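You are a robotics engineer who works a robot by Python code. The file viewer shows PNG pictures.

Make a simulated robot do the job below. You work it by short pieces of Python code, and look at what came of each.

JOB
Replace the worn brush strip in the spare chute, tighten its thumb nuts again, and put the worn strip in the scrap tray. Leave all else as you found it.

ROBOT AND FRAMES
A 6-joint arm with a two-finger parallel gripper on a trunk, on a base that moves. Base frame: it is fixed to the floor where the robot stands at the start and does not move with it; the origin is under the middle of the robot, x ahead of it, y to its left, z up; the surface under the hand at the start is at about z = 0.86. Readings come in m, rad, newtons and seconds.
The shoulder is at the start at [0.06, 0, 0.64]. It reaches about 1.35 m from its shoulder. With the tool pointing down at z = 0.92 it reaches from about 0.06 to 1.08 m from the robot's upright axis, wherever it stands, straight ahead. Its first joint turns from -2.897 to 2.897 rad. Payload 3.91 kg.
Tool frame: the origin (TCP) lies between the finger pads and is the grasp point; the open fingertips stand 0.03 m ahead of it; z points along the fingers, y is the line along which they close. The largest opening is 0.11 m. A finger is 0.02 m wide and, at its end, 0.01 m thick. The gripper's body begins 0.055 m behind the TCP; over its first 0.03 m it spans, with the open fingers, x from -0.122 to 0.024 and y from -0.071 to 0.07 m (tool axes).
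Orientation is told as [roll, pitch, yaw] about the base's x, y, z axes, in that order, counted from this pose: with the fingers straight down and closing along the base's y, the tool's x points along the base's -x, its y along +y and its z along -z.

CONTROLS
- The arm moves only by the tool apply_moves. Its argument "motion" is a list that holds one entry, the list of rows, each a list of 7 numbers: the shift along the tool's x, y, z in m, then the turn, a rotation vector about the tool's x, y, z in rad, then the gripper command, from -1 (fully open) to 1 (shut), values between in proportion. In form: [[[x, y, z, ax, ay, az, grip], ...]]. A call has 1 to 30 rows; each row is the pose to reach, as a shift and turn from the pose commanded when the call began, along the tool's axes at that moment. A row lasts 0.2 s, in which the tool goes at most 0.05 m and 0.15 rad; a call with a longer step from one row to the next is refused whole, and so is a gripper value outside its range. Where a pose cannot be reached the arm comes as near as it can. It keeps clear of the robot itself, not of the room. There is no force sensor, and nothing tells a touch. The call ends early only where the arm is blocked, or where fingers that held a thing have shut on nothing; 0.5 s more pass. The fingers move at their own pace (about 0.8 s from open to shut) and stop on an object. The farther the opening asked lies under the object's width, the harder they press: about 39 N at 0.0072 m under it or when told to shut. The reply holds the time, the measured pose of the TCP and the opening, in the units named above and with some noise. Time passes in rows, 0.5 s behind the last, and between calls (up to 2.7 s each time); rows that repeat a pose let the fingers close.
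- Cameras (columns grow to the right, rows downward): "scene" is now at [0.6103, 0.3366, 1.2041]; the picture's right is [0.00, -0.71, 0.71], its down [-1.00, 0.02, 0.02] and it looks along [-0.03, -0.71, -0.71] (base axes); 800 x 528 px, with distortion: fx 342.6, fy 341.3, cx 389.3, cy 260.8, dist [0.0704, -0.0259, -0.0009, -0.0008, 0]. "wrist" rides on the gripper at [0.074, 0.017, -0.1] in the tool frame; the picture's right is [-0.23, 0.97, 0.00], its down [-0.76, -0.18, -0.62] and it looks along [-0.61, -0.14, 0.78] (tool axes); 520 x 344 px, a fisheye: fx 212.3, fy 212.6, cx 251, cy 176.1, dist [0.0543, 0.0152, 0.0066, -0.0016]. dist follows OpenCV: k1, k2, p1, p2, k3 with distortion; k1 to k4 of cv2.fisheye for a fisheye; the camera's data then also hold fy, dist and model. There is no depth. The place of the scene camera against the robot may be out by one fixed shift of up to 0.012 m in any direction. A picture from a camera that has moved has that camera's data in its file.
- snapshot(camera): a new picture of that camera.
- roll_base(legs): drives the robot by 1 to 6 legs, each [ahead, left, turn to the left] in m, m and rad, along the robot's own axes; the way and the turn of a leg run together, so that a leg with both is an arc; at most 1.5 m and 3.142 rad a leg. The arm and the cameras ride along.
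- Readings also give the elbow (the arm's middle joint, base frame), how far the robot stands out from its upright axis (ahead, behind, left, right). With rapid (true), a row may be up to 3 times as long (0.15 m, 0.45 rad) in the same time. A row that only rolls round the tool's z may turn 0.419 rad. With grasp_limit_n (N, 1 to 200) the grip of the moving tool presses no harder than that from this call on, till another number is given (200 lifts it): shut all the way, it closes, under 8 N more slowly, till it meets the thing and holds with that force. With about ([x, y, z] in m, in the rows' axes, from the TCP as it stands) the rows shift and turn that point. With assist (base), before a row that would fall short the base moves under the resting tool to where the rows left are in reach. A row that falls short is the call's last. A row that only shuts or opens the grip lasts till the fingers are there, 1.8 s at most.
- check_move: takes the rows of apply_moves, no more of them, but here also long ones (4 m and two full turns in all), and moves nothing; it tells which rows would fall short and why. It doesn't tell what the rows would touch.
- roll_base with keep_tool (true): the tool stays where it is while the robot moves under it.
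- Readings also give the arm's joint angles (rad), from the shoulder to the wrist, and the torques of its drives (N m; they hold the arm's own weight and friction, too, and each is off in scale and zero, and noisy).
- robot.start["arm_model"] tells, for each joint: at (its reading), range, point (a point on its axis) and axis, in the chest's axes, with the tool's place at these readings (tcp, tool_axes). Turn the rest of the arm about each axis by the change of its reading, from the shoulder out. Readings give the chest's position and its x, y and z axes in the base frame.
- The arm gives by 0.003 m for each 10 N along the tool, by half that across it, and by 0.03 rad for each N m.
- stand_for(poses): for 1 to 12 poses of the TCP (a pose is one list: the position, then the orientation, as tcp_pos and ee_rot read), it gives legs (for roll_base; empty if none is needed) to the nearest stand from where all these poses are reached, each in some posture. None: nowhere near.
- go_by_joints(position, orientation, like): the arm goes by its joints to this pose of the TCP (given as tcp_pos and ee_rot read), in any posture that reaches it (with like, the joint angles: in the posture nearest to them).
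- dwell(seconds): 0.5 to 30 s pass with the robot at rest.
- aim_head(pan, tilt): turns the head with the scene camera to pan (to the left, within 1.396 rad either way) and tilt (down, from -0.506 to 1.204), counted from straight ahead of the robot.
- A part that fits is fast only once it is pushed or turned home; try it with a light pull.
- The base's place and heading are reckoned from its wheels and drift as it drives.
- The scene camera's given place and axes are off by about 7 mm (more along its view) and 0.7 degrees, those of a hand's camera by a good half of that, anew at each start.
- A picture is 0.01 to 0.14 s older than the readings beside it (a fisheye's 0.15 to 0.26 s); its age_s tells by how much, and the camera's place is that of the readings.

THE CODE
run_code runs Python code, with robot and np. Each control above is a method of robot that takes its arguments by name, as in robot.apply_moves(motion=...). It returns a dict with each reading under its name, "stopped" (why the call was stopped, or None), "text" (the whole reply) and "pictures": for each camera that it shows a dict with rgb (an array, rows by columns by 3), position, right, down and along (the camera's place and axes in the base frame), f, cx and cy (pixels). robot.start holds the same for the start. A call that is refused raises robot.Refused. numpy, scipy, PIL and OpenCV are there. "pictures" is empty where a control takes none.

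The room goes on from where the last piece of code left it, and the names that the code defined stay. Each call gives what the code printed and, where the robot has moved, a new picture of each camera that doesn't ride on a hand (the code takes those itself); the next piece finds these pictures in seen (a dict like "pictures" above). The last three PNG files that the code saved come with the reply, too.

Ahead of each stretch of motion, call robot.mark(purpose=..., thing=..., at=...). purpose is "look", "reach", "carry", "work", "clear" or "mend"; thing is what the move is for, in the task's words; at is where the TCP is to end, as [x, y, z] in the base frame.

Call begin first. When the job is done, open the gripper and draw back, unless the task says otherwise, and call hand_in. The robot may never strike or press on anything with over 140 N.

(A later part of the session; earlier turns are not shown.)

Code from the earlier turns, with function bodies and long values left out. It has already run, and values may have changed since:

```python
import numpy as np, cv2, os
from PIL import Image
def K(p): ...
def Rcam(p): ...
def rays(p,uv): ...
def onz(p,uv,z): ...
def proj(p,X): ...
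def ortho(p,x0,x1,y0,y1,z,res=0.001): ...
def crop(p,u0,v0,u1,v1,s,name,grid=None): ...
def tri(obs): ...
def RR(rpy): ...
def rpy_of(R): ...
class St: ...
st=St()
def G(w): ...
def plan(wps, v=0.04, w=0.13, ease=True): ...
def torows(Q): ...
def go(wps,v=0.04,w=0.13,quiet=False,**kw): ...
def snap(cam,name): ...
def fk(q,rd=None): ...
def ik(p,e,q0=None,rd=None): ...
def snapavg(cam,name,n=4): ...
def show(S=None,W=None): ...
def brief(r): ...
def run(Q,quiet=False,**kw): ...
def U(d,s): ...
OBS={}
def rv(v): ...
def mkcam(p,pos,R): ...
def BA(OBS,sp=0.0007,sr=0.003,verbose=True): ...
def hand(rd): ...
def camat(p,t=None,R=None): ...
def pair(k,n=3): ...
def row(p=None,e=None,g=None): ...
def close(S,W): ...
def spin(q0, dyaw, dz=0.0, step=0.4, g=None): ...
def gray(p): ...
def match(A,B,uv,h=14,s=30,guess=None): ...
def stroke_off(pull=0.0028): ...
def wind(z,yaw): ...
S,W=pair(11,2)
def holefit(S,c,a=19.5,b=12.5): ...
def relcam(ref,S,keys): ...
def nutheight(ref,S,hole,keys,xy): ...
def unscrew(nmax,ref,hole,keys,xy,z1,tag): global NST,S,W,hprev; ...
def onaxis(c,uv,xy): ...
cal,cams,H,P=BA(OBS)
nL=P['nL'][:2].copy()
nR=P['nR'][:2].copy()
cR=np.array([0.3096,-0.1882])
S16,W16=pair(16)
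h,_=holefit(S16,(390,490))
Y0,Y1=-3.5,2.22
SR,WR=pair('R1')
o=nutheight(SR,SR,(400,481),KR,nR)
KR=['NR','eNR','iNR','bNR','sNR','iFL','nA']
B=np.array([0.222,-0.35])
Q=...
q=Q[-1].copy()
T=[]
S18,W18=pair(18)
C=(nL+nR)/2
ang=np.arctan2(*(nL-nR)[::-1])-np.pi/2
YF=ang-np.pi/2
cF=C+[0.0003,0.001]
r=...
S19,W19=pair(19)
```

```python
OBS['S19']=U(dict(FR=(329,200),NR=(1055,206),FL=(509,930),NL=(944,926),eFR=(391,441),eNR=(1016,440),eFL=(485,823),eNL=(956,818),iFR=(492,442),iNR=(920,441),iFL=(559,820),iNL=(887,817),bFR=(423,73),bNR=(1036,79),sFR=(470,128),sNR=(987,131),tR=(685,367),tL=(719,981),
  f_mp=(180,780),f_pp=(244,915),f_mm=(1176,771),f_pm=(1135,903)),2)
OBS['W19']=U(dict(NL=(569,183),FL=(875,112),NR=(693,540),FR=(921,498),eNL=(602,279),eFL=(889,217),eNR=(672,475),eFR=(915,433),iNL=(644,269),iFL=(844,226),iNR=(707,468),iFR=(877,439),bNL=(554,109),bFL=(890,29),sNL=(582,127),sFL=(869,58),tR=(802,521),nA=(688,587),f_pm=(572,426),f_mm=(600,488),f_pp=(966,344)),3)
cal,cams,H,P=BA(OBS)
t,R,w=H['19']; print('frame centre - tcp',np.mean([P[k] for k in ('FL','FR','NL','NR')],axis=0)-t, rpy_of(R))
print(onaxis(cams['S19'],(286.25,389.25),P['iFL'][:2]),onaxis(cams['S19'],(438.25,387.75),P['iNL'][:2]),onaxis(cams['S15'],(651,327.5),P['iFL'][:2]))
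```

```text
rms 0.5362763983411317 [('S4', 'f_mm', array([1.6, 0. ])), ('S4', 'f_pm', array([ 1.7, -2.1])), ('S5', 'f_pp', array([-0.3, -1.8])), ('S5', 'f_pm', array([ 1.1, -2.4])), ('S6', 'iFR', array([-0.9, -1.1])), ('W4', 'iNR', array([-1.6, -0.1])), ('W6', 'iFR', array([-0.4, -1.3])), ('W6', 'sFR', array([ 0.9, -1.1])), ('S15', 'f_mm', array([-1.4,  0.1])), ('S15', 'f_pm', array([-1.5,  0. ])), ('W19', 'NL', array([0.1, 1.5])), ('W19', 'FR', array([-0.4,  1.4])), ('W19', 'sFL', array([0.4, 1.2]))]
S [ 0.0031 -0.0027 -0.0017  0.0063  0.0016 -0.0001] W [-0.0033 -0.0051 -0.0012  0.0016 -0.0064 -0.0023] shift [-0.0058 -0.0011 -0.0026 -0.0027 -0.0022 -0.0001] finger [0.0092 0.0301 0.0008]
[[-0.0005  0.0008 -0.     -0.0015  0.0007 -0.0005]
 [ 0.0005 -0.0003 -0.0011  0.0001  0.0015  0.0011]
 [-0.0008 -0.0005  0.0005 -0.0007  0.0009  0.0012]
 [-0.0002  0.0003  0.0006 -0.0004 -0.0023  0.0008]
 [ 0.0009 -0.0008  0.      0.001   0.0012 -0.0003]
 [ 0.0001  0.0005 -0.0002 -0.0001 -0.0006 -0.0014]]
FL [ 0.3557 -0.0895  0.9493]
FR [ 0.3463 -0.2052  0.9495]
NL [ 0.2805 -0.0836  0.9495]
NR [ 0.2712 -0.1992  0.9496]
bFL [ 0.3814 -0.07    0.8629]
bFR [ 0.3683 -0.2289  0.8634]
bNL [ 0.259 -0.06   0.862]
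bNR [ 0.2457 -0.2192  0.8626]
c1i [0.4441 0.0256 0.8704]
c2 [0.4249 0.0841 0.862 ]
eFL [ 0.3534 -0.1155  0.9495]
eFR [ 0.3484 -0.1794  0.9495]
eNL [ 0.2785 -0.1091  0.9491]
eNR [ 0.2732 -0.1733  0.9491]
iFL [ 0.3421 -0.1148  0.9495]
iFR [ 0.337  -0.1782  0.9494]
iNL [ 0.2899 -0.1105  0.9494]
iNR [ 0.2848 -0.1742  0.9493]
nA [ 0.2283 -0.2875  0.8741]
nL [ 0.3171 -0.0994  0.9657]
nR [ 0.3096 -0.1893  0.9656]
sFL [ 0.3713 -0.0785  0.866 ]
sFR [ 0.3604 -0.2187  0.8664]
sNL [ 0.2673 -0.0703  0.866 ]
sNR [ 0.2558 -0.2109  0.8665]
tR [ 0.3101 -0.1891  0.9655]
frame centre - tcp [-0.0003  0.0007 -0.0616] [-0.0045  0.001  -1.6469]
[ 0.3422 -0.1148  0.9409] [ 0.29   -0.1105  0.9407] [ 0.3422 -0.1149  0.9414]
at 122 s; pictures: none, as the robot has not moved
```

```python
cF=cF+[-0.0002,0.0005]
r=go([([*cF,0.995],[0,0,YF-0.002],None),([*cF,0.9730],None,None)],v=0.012)
r=run([row(g=1.0)]); S20,W20=pair(20)
assert 0.07<r['grip_width']<0.078
robot.mark(purpose='carry',thing='orange frame of the chute',at=[0.325,-0.312,0.891])
r=go([([*cF,1.012],None,None)],v=0.008)
S21,W21=pair(21); Image.fromarray(S20['rgb']).resize((1600,1056),Image.LANCZOS).save('a.png'); show(S21,W21)
```

```text
t 123.4 tcp [0.3139, -0.1445, 0.9722] rot [-0.003, 0.006, -1.649] w 0.0905 stopped None
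  cmd [ 0.3137 -0.1431  0.973 ] [ 0.      0.     -1.6545]  q [0.522, -0.522, 0.0, 2.176, 0.003, 1.494, 1.127]  tq [0.92, 5.36, -0.08, -20.12, 0.24, -0.1, 0.14]
t 124.6 tcp [0.3137, -0.1443, 0.9724] rot [0.001, 0.003, -1.649] w 0.0751 stopped None
  cmd [ 0.3137 -0.1431  0.973 ] [ 0.      0.     -1.6545]  q [0.522, -0.525, 0.0, 2.176, 0.003, 1.491, 1.127]  tq [0.4, 6.81, 0.62, -19.41, 0.38, -0.32, 0.18]
t 126.3 tcp [0.3143, -0.144, 1.0108] rot [0.001, 0.003, -1.649] w 0.0751 stopped None
  cmd [ 0.3137 -0.1431  1.012 ] [ 0.      0.     -1.6545]  q [0.52, -0.522, 0.0, 2.103, 0.003, 1.56, 1.127]  tq [0.01, 5.43, 0.42, -20.12, 0.17, 0.08, 0.01]
at 126 s; pictures: scene, a.png, s1.png, w1.png
```

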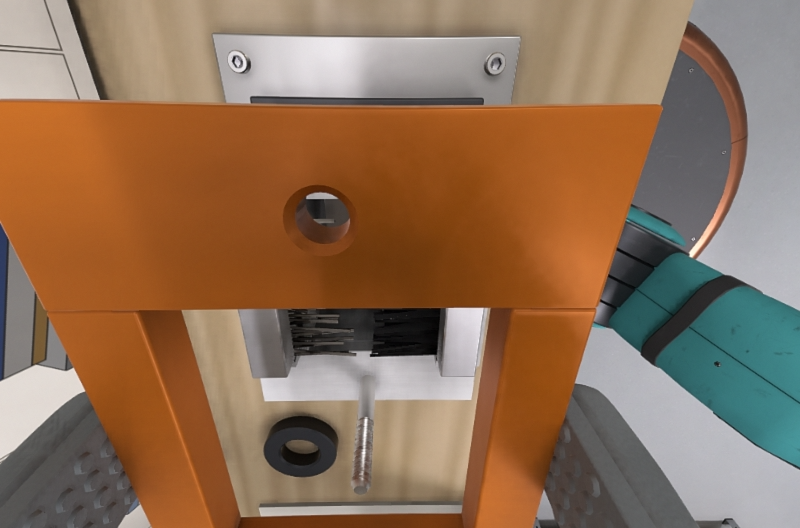

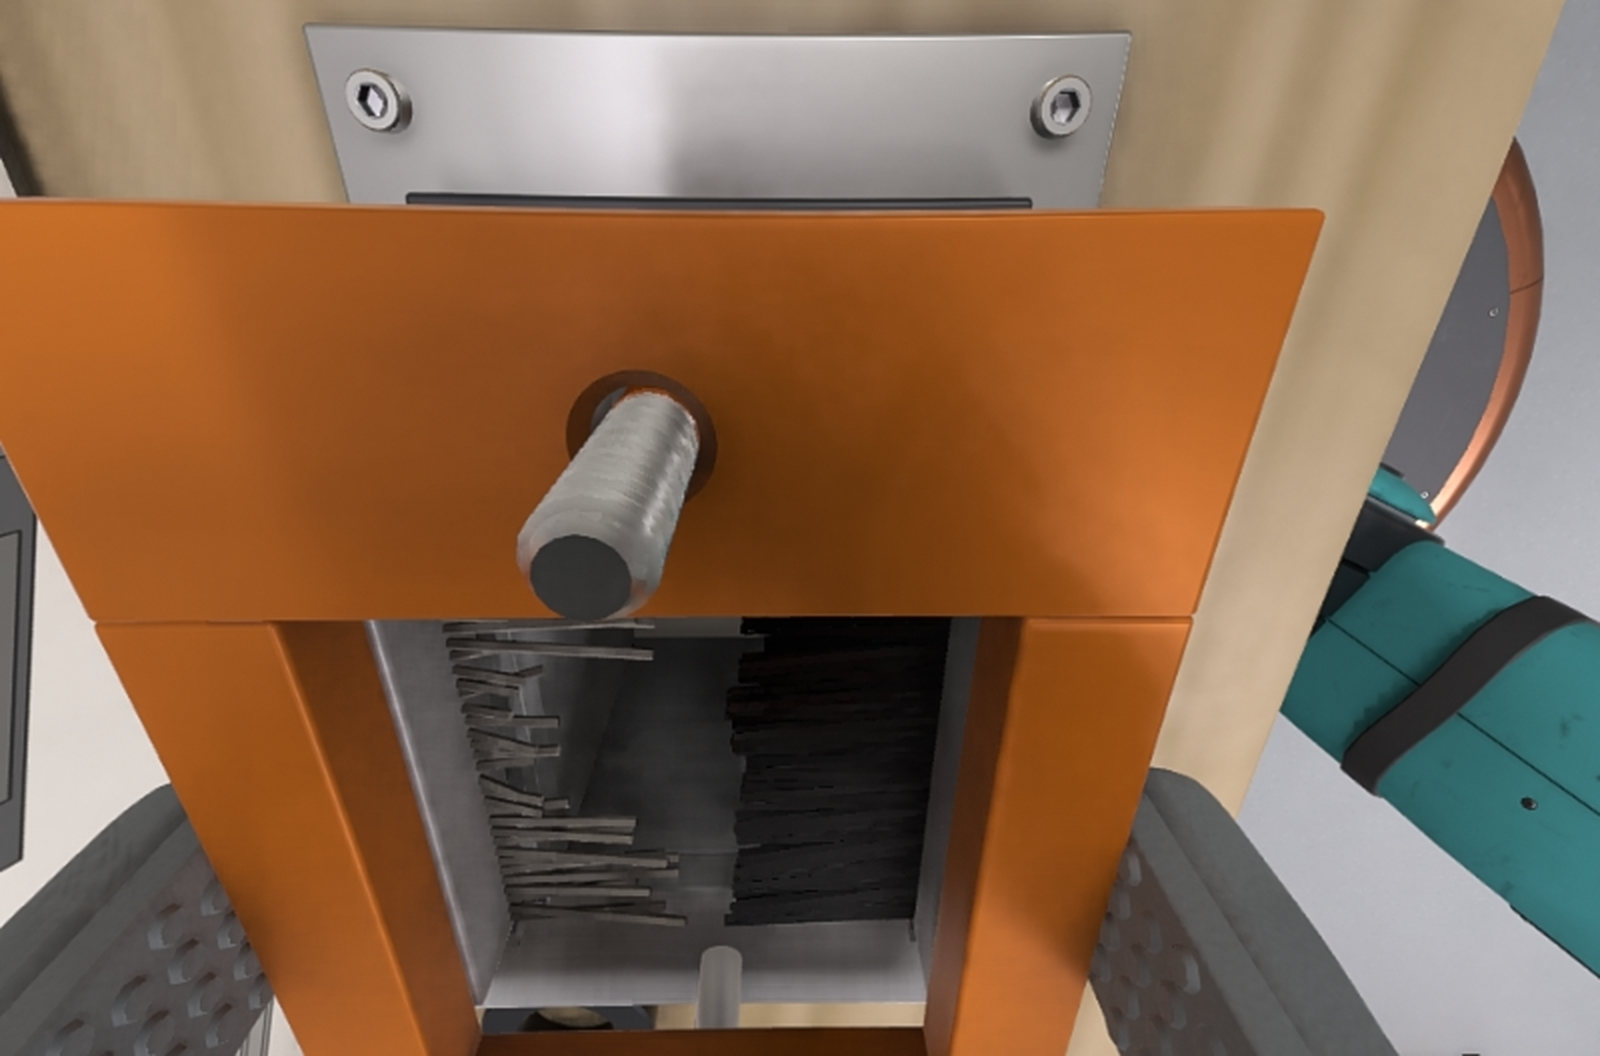

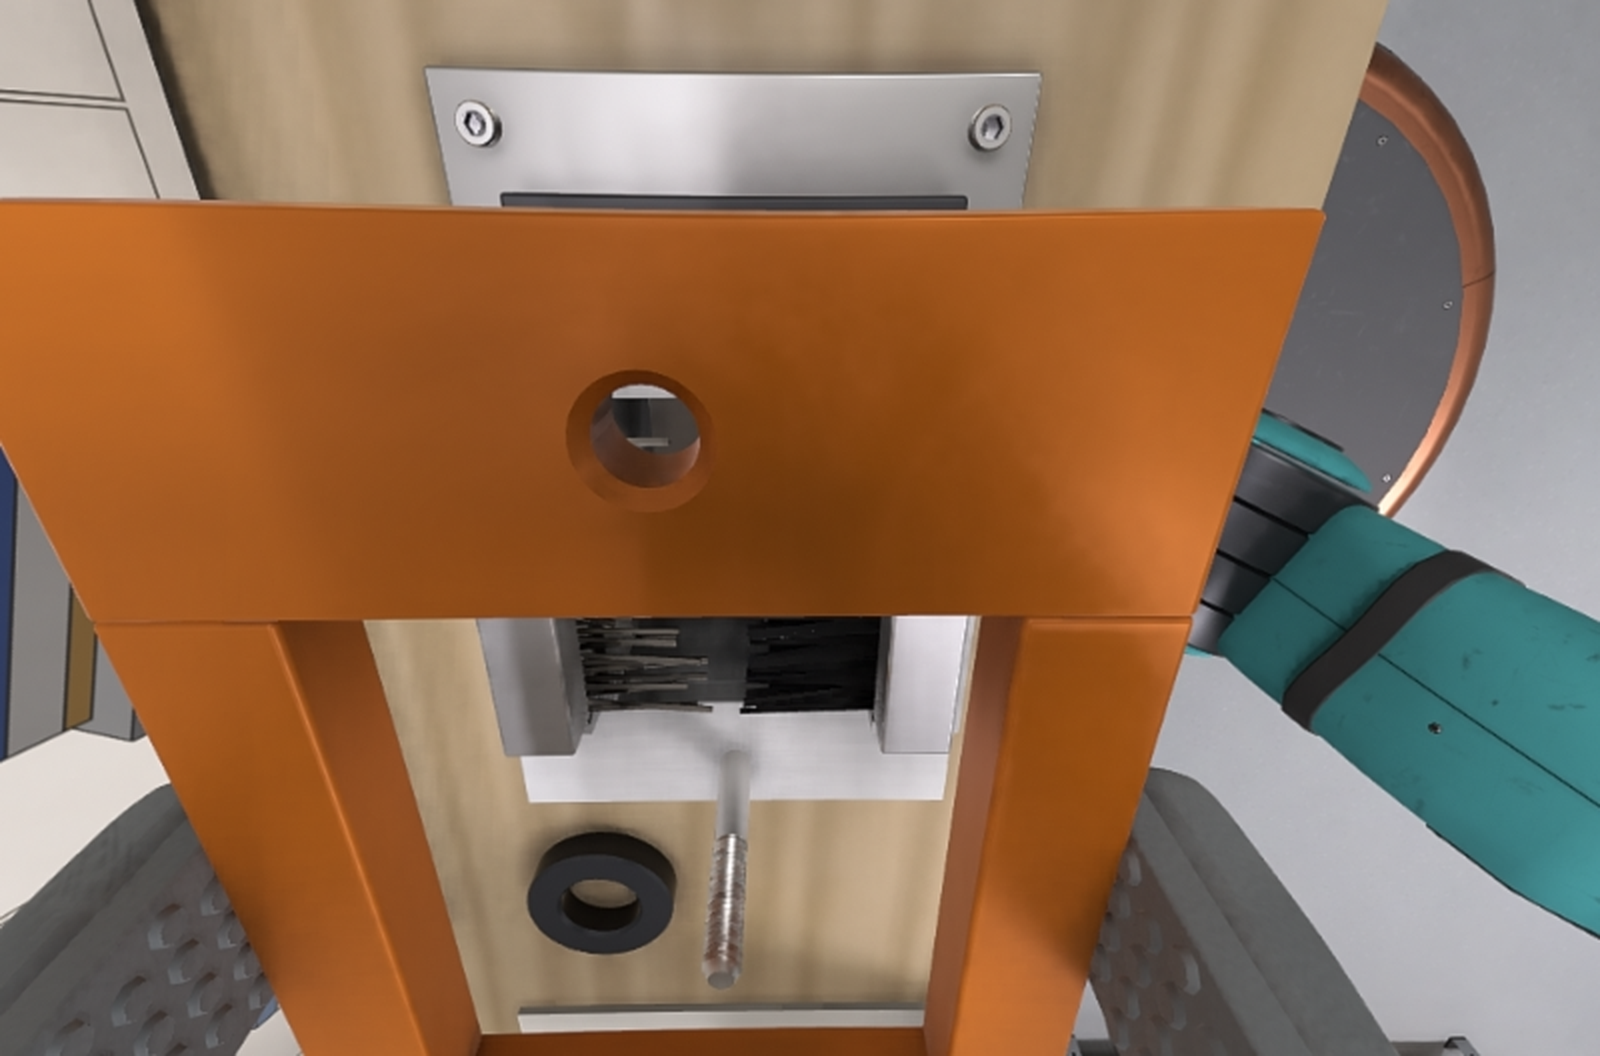

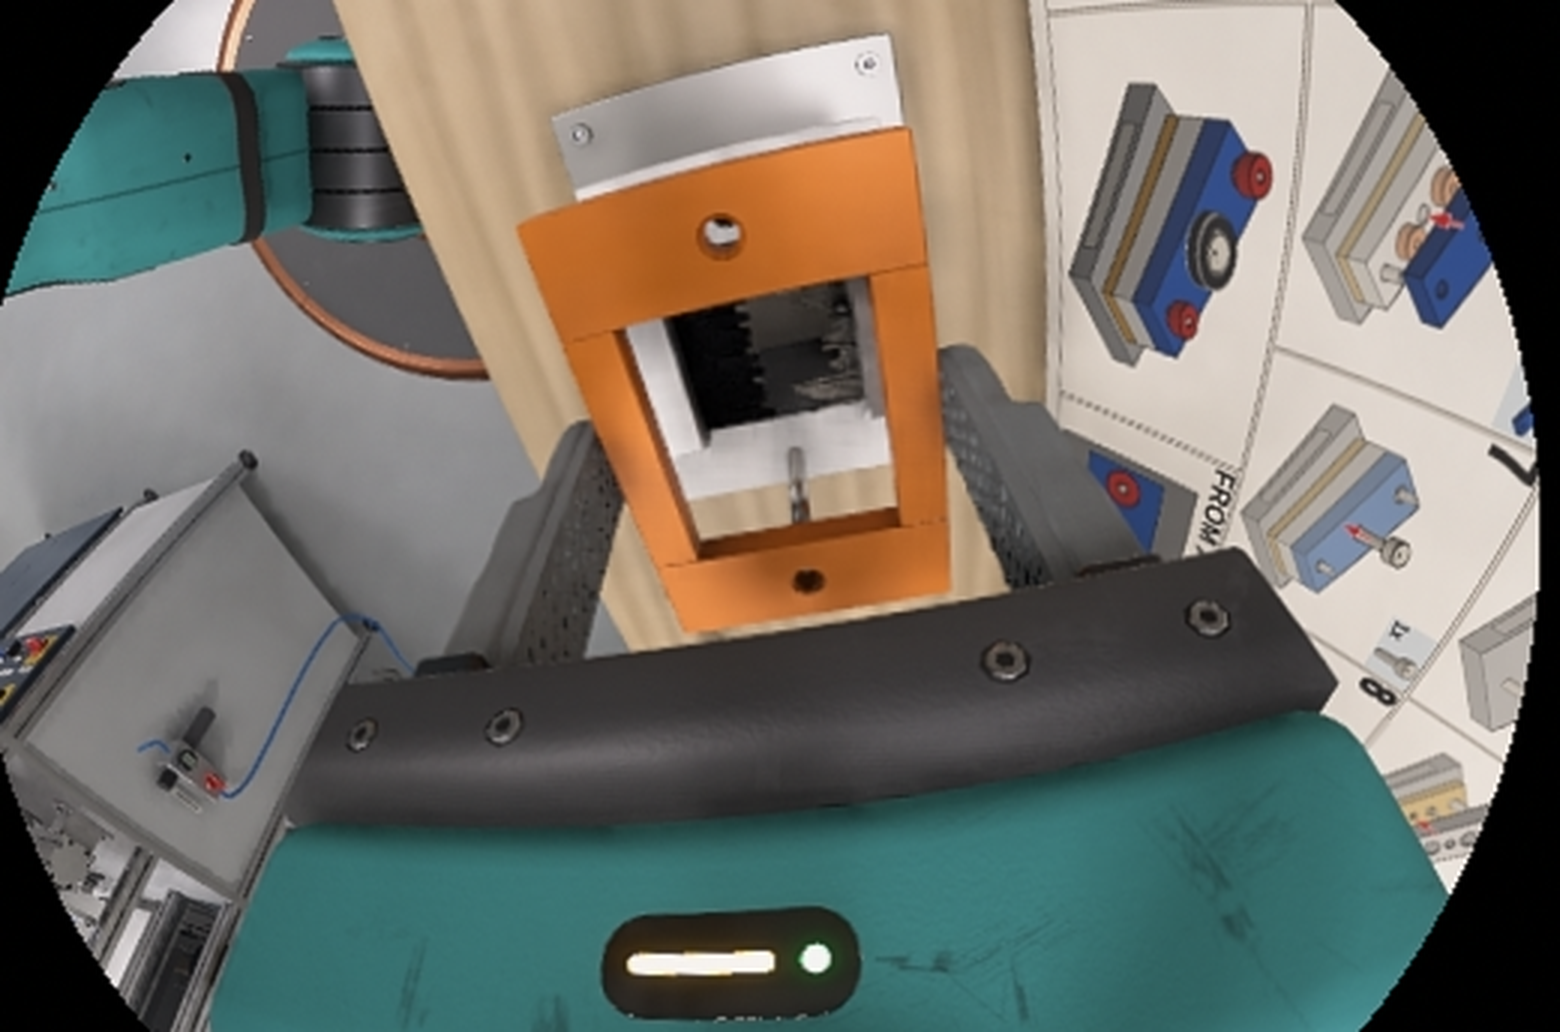

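```python
F=np.array([0.322,-0.313])
Q=plan([([0.316,-0.20,1.018],None,None),([0.321,-0.295,1.005],None,None),([*F,0.96],None,None),([*F,0.902],None,None)],v=0.025)
q=Q[-1].copy(); T=[]
for z in (0.896,0.892,0.8898): q[2]=z; T.append(q.copy())
r=run(np.vstack([Q,T]))
r=run([row(g=G(0.09))]); S22,W22=pair(22)
ex=np.array([np.cos(ang),np.sin(ang)]); ey=np.array([-np.sin(ang),np.cos(ang)])
c=camat(S21); X=onz(c,[(252.25,376.5),(287,376.5),(441.5,375),(475,375)],0.9413); print((X[:,:2]-C)@ex,(X[:,:2]-C)@ey)
cW=cF+0.031*ex
robot.mark(purpose='reach',thing='worn brush strip',at=[*cW,0.963])
r=go([([*F,0.92],None,None),([0.326,-0.295,0.995],[0,0,-1.35],G(0.08)),([0.338,-0.21,1.025],[0,0,-0.6],G(0.07)),([*cW,1.008],[0,0,ang],None)],v=0.03,w=0.145)
S23,W23=pair(23); Image.fromarray(W22['rgb']).resize((1040,688),Image.LANCZOS).save('a.png'); show(S23,W23)
```

```text
t 129.6 tcp [0.3236, -0.3155, 0.8902] rot [-0.002, 0.004, -1.65] w 0.0751 stopped None
  cmd [ 0.322  -0.313   0.8898] [ 0.      0.     -1.6545]  q [0.878, -0.288, 0.0, 2.173, 0.002, 1.26, 0.771]  tq [1.04, -6.79, 0.1, -16.95, 0.14, -0.75, -0.1]
t 130.2 tcp [0.3238, -0.3152, 0.8899] rot [-0.001, 0.001, -1.649] w 0.0899 stopped None
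  cmd [ 0.322  -0.313   0.8898] [ 0.      0.     -1.6545]  q [0.876, -0.29, 0.0, 2.175, 0.002, 1.257, 0.773]  tq [0.53, -5.59, 0.63, -18.89, 0.55, -0.66, 0.15]
[ 0.0374  0.026  -0.0259 -0.0371] [0.027  0.0272 0.0268 0.0268]
t 133.6 tcp [0.3449, -0.1467, 1.0075] rot [0.001, 0.001, -0.08] w 0.0701 stopped None
  cmd [ 0.3445 -0.1456  1.008 ] [ 0.      0.     -0.0817]  q [0.478, -0.473, 0.0, 2.084, 0.002, 1.531, -0.401]  tq [1.61, 3.76, -0.08, -20.09, 0.26, 0.09, 0.21]
at 134 s; pictures: scene, a.png, s1.png, w1.png
```

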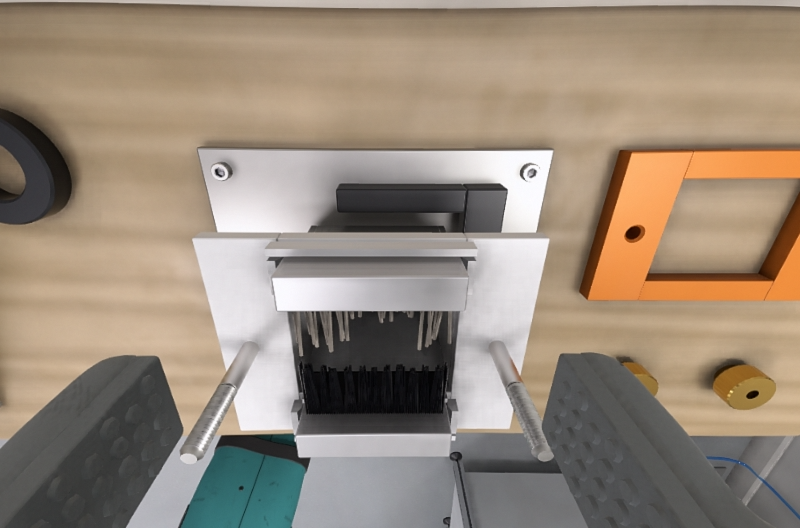

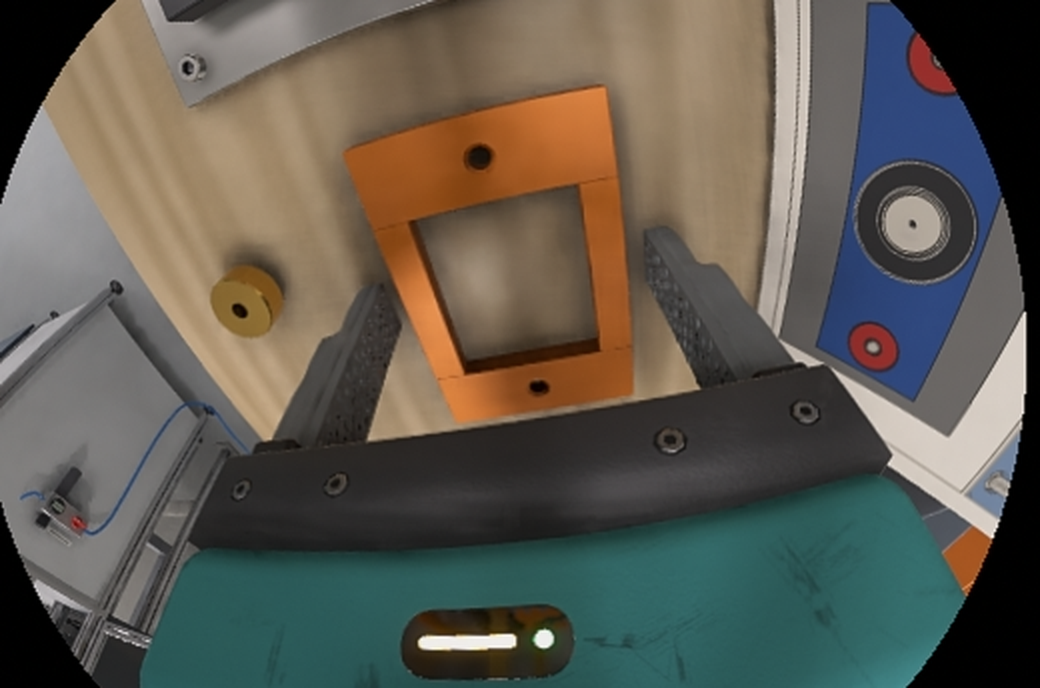

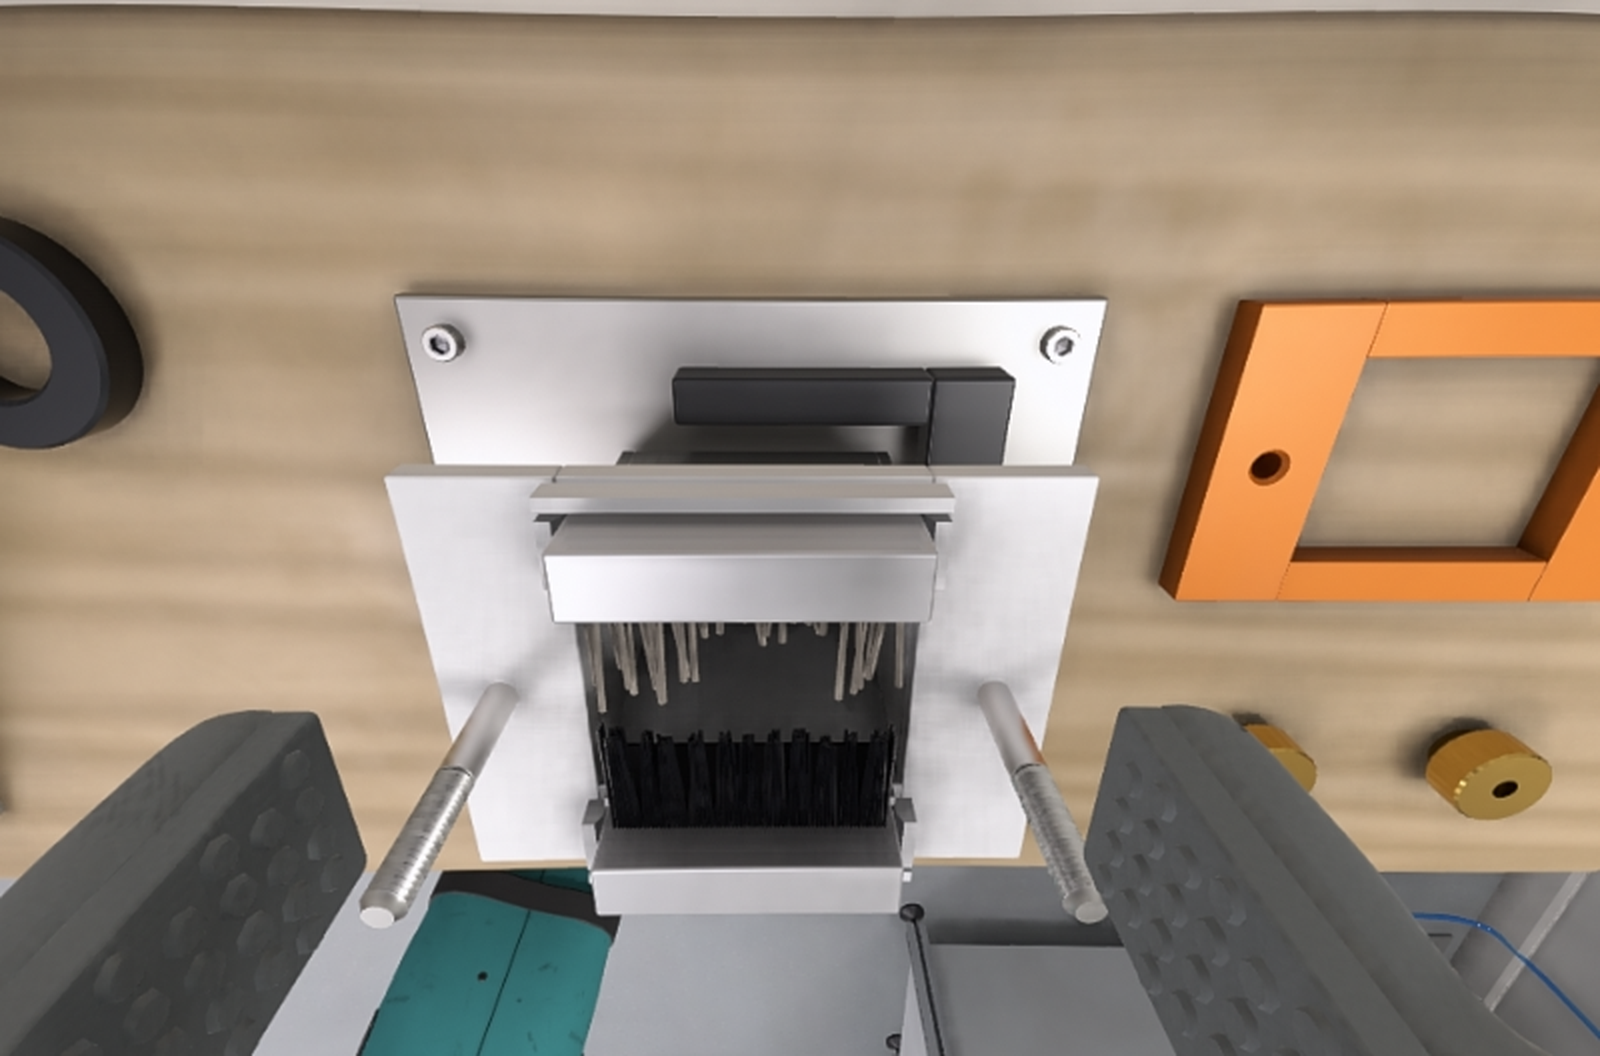

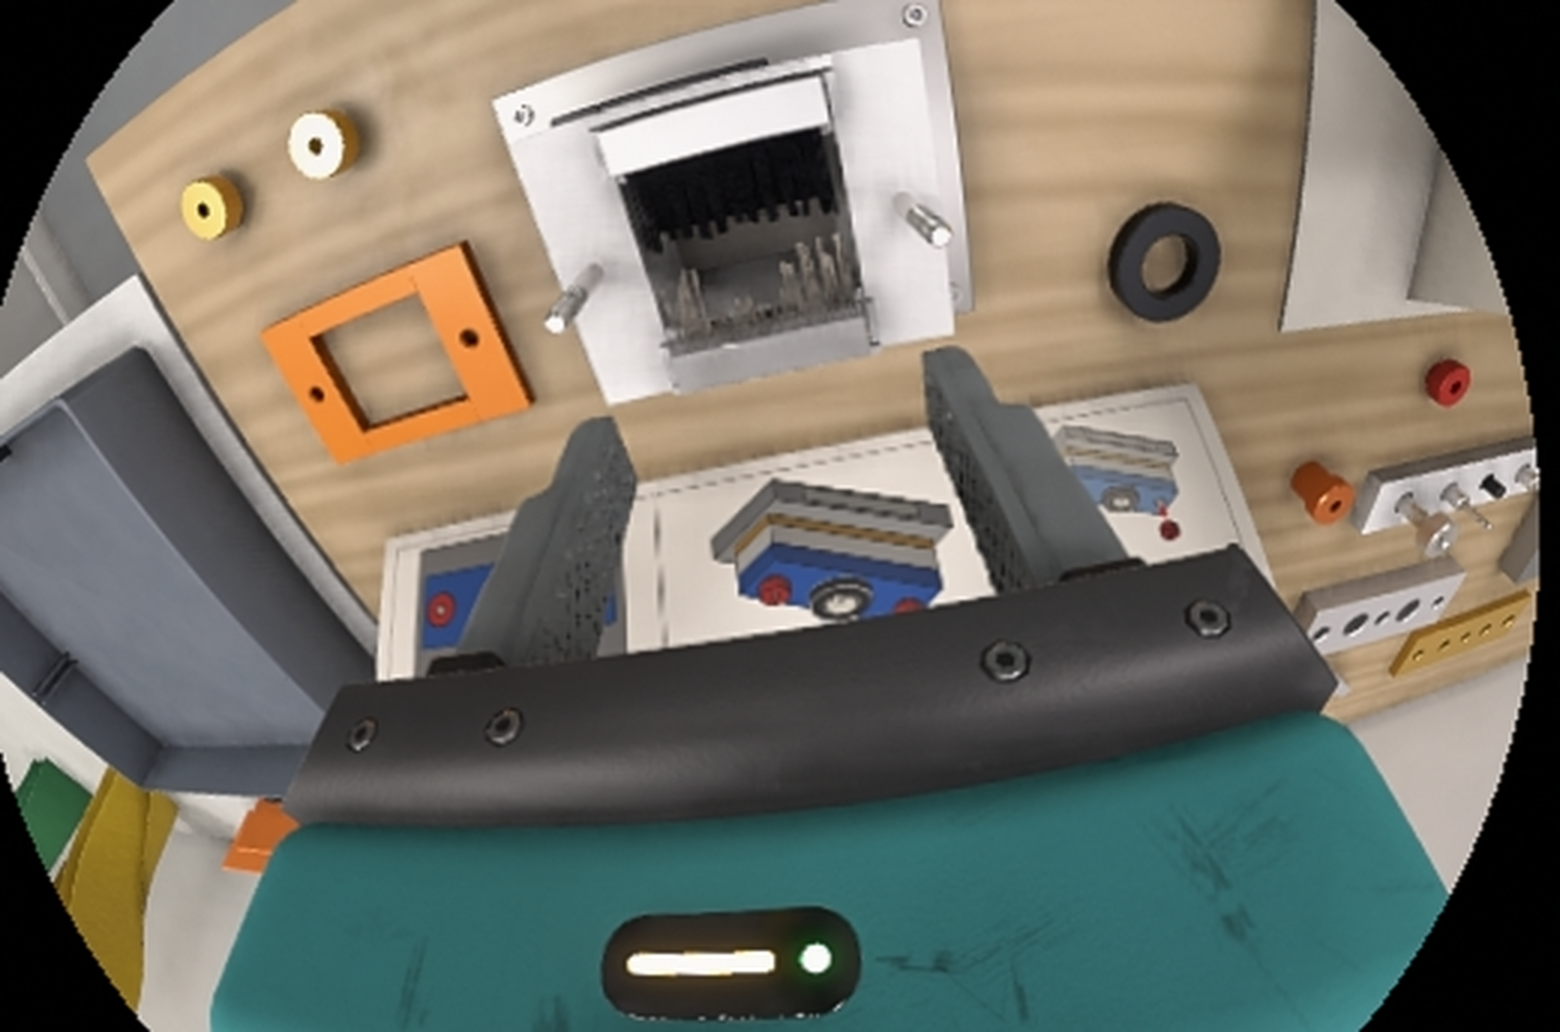

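```python
OBS['S23']=U(dict(bFL=(396,296),bFR=(1106,300),sFL=(439,343),sFR=(1062,345),tL=(378,916),tR=(1089,912),pFL=(385,478),pFR=(1098,477),pNL=(483,861),pNR=(1019,857),wFL=(544,556),wFR=(936,555),wNL=(555,622),wNR=(930,621),gFL=(593,870),gFR=(901,868),gNL=(599,914),gNR=(898,912),nB=(1505,789),
  f_mp=(316,714),f_pp=(368,862),f_mm=(1121,709),f_pm=(1084,858)),2)
OBS['W23']=U(dict(bNR=(493,100),bFL=(972,310),sNR=(522,116),sNL=(915,14),tL=(940,236),tR=(554,324),pNL=(918,40),pFL=(954,333),pFR=(609,404),gNL=(821,77),gFL=(828,123),gNR=(599,133),gFR=(612,178),wFL=(871,352),wFR=(678,395),nB=(203,210),nA=(315,146),c2=(1283,331),c1i=(1187,399),f_pm=(610,417),f_mm=(637,479),f_pp=(923,352)),3)
cal,cams,H,P=BA(OBS,verbose=False)
C=(P['nL'][:2]+P['nR'][:2])/2
def loc(X): X=np.atleast_2d(X); return np.c_[(X[:,:2]-C)@ex,(X[:,:2]-C)@ey,X[:,2]]
for k in P:
    if k[0] in 'tpwg': print(k,loc(P[k]))
print(P['nA'],P['nB'],cal[:21])
print('hand',loc(H['23'][0]),rpy_of(H['23'][1]))
print('worn',loc(onz(cams['S23'],[OBS['S23'][k] for k in('wFL','wFR','wNL','wNR')],0.9413)))
crop(S23,250,220,500,470,5,'a.png',10)
```

```text
gFL [[-0.026   0.0272  0.9403]]
gFR [[-0.0255 -0.0275  0.9408]]
gNL [[-0.0373  0.0273  0.9405]]
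gNR [[-0.0373 -0.0277  0.9407]]
pFL [[0.0427 0.0557 0.9242]]
pFR [[ 0.0431 -0.0558  0.9251]]
pNL [[-0.0426  0.0554  0.9246]]
tL [[-0.0001  0.0449  0.9665]]
tR [[ 0.0003 -0.045   0.967 ]]
wFL [[0.0371 0.0275 0.94  ]]
wFR [[ 0.0378 -0.0277  0.9414]]
[ 0.2289 -0.2868  0.8747] [ 0.2241 -0.3497  0.8768] [ 0.0032 -0.0028 -0.0023  0.0055  0.0016 -0.0011 -0.0035 -0.0049 -0.0007
  0.0026 -0.0061 -0.0017 -0.0057 -0.0013 -0.0034 -0.0012 -0.0015  0.
  0.0092  0.0301  0.0007]
hand [[ 0.0319 -0.0005  1.0071]] [ 0.0019  0.002  -0.0815]
worn [[ 0.0378  0.0269  0.9413]
 [ 0.0378 -0.0277  0.9413]
 [ 0.0269  0.0269  0.9413]
 [ 0.0268 -0.0278  0.9413]]
at 134 s; pictures: a.png
```

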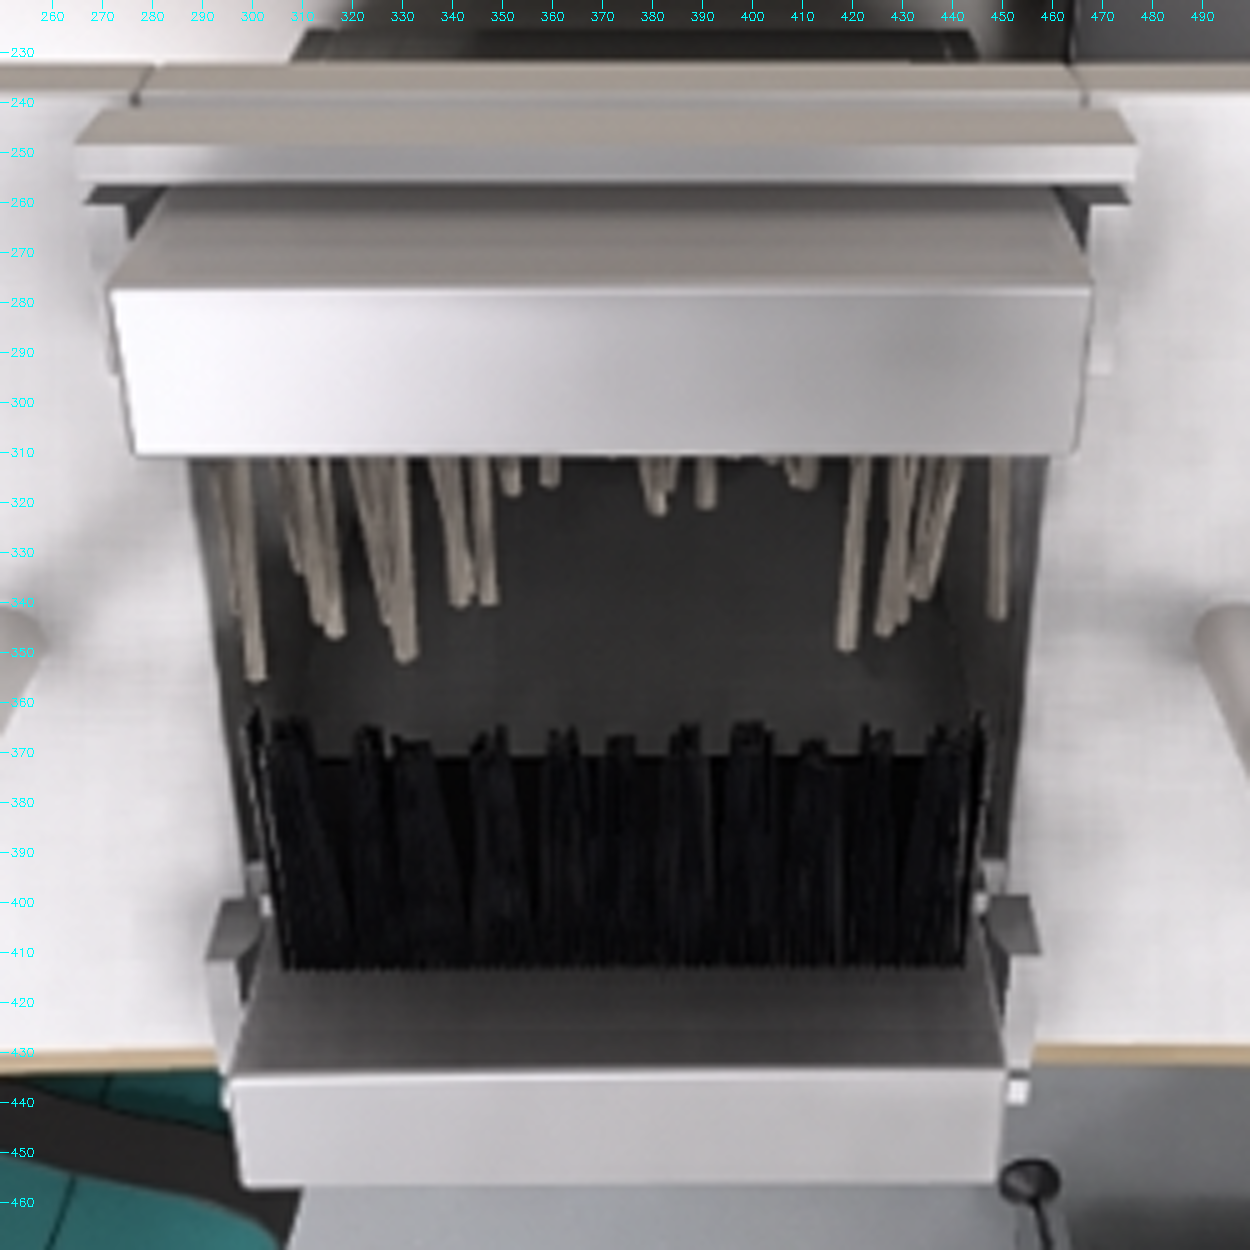

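```python
cW=cW+0.0003*ey
r=go([([*cW,0.985],None,None),([*cW,0.9635],None,None)],v=0.012)
r=run([row(g=1.0)]); S24,W24=pair(24)
assert 0.05<r['grip_width']<0.057
robot.mark(purpose='carry',thing='worn brush strip',at=[0.745,0.085,0.90])
r=go([([*cW,0.98],None,None)],v=0.006)
S25,W25=pair(25); Image.fromarray(S24['rgb']).resize((1600,1056),Image.LANCZOS).save('a.png'); show(S25,W25)
```

```text
t 135.1 tcp [0.3451, -0.1462, 0.9631] rot [0.001, 0.001, -0.08] w 0.0701 stopped None
  cmd [ 0.3446 -0.1453  0.9635] [ 0.      0.     -0.0817]  q [0.476, -0.473, 0.0, 2.164, 0.002, 1.45, -0.4]  tq [-0.09, 2.44, -0.39, -19.96, 0.24, -0.13, 0.06]
t 136.1 tcp [0.3448, -0.1461, 0.9632] rot [0.0, 0.003, -0.08] w 0.0546 stopped None
  cmd [ 0.3446 -0.1453  0.9635] [ 0.      0.     -0.0817]  q [0.476, -0.473, 0.0, 2.164, 0.0, 1.45, -0.398]  tq [1.39, 2.19, 0.24, -20.16, 0.36, 0.11, 0.05]
t 137.6 tcp [0.3448, -0.1456, 0.9805] rot [0.0, 0.003, -0.08] w 0.0546 stopped None
  cmd [ 0.3446 -0.1453  0.98  ] [ 0.      0.     -0.0817]  q [0.475, -0.473, 0.0, 2.135, 0.0, 1.482, -0.398]  tq [0.7, 2.25, 0.62, -20.96, 0.31, -0.03, 0.1]
at 138 s; pictures: scene, a.png, s1.png, w1.png
```

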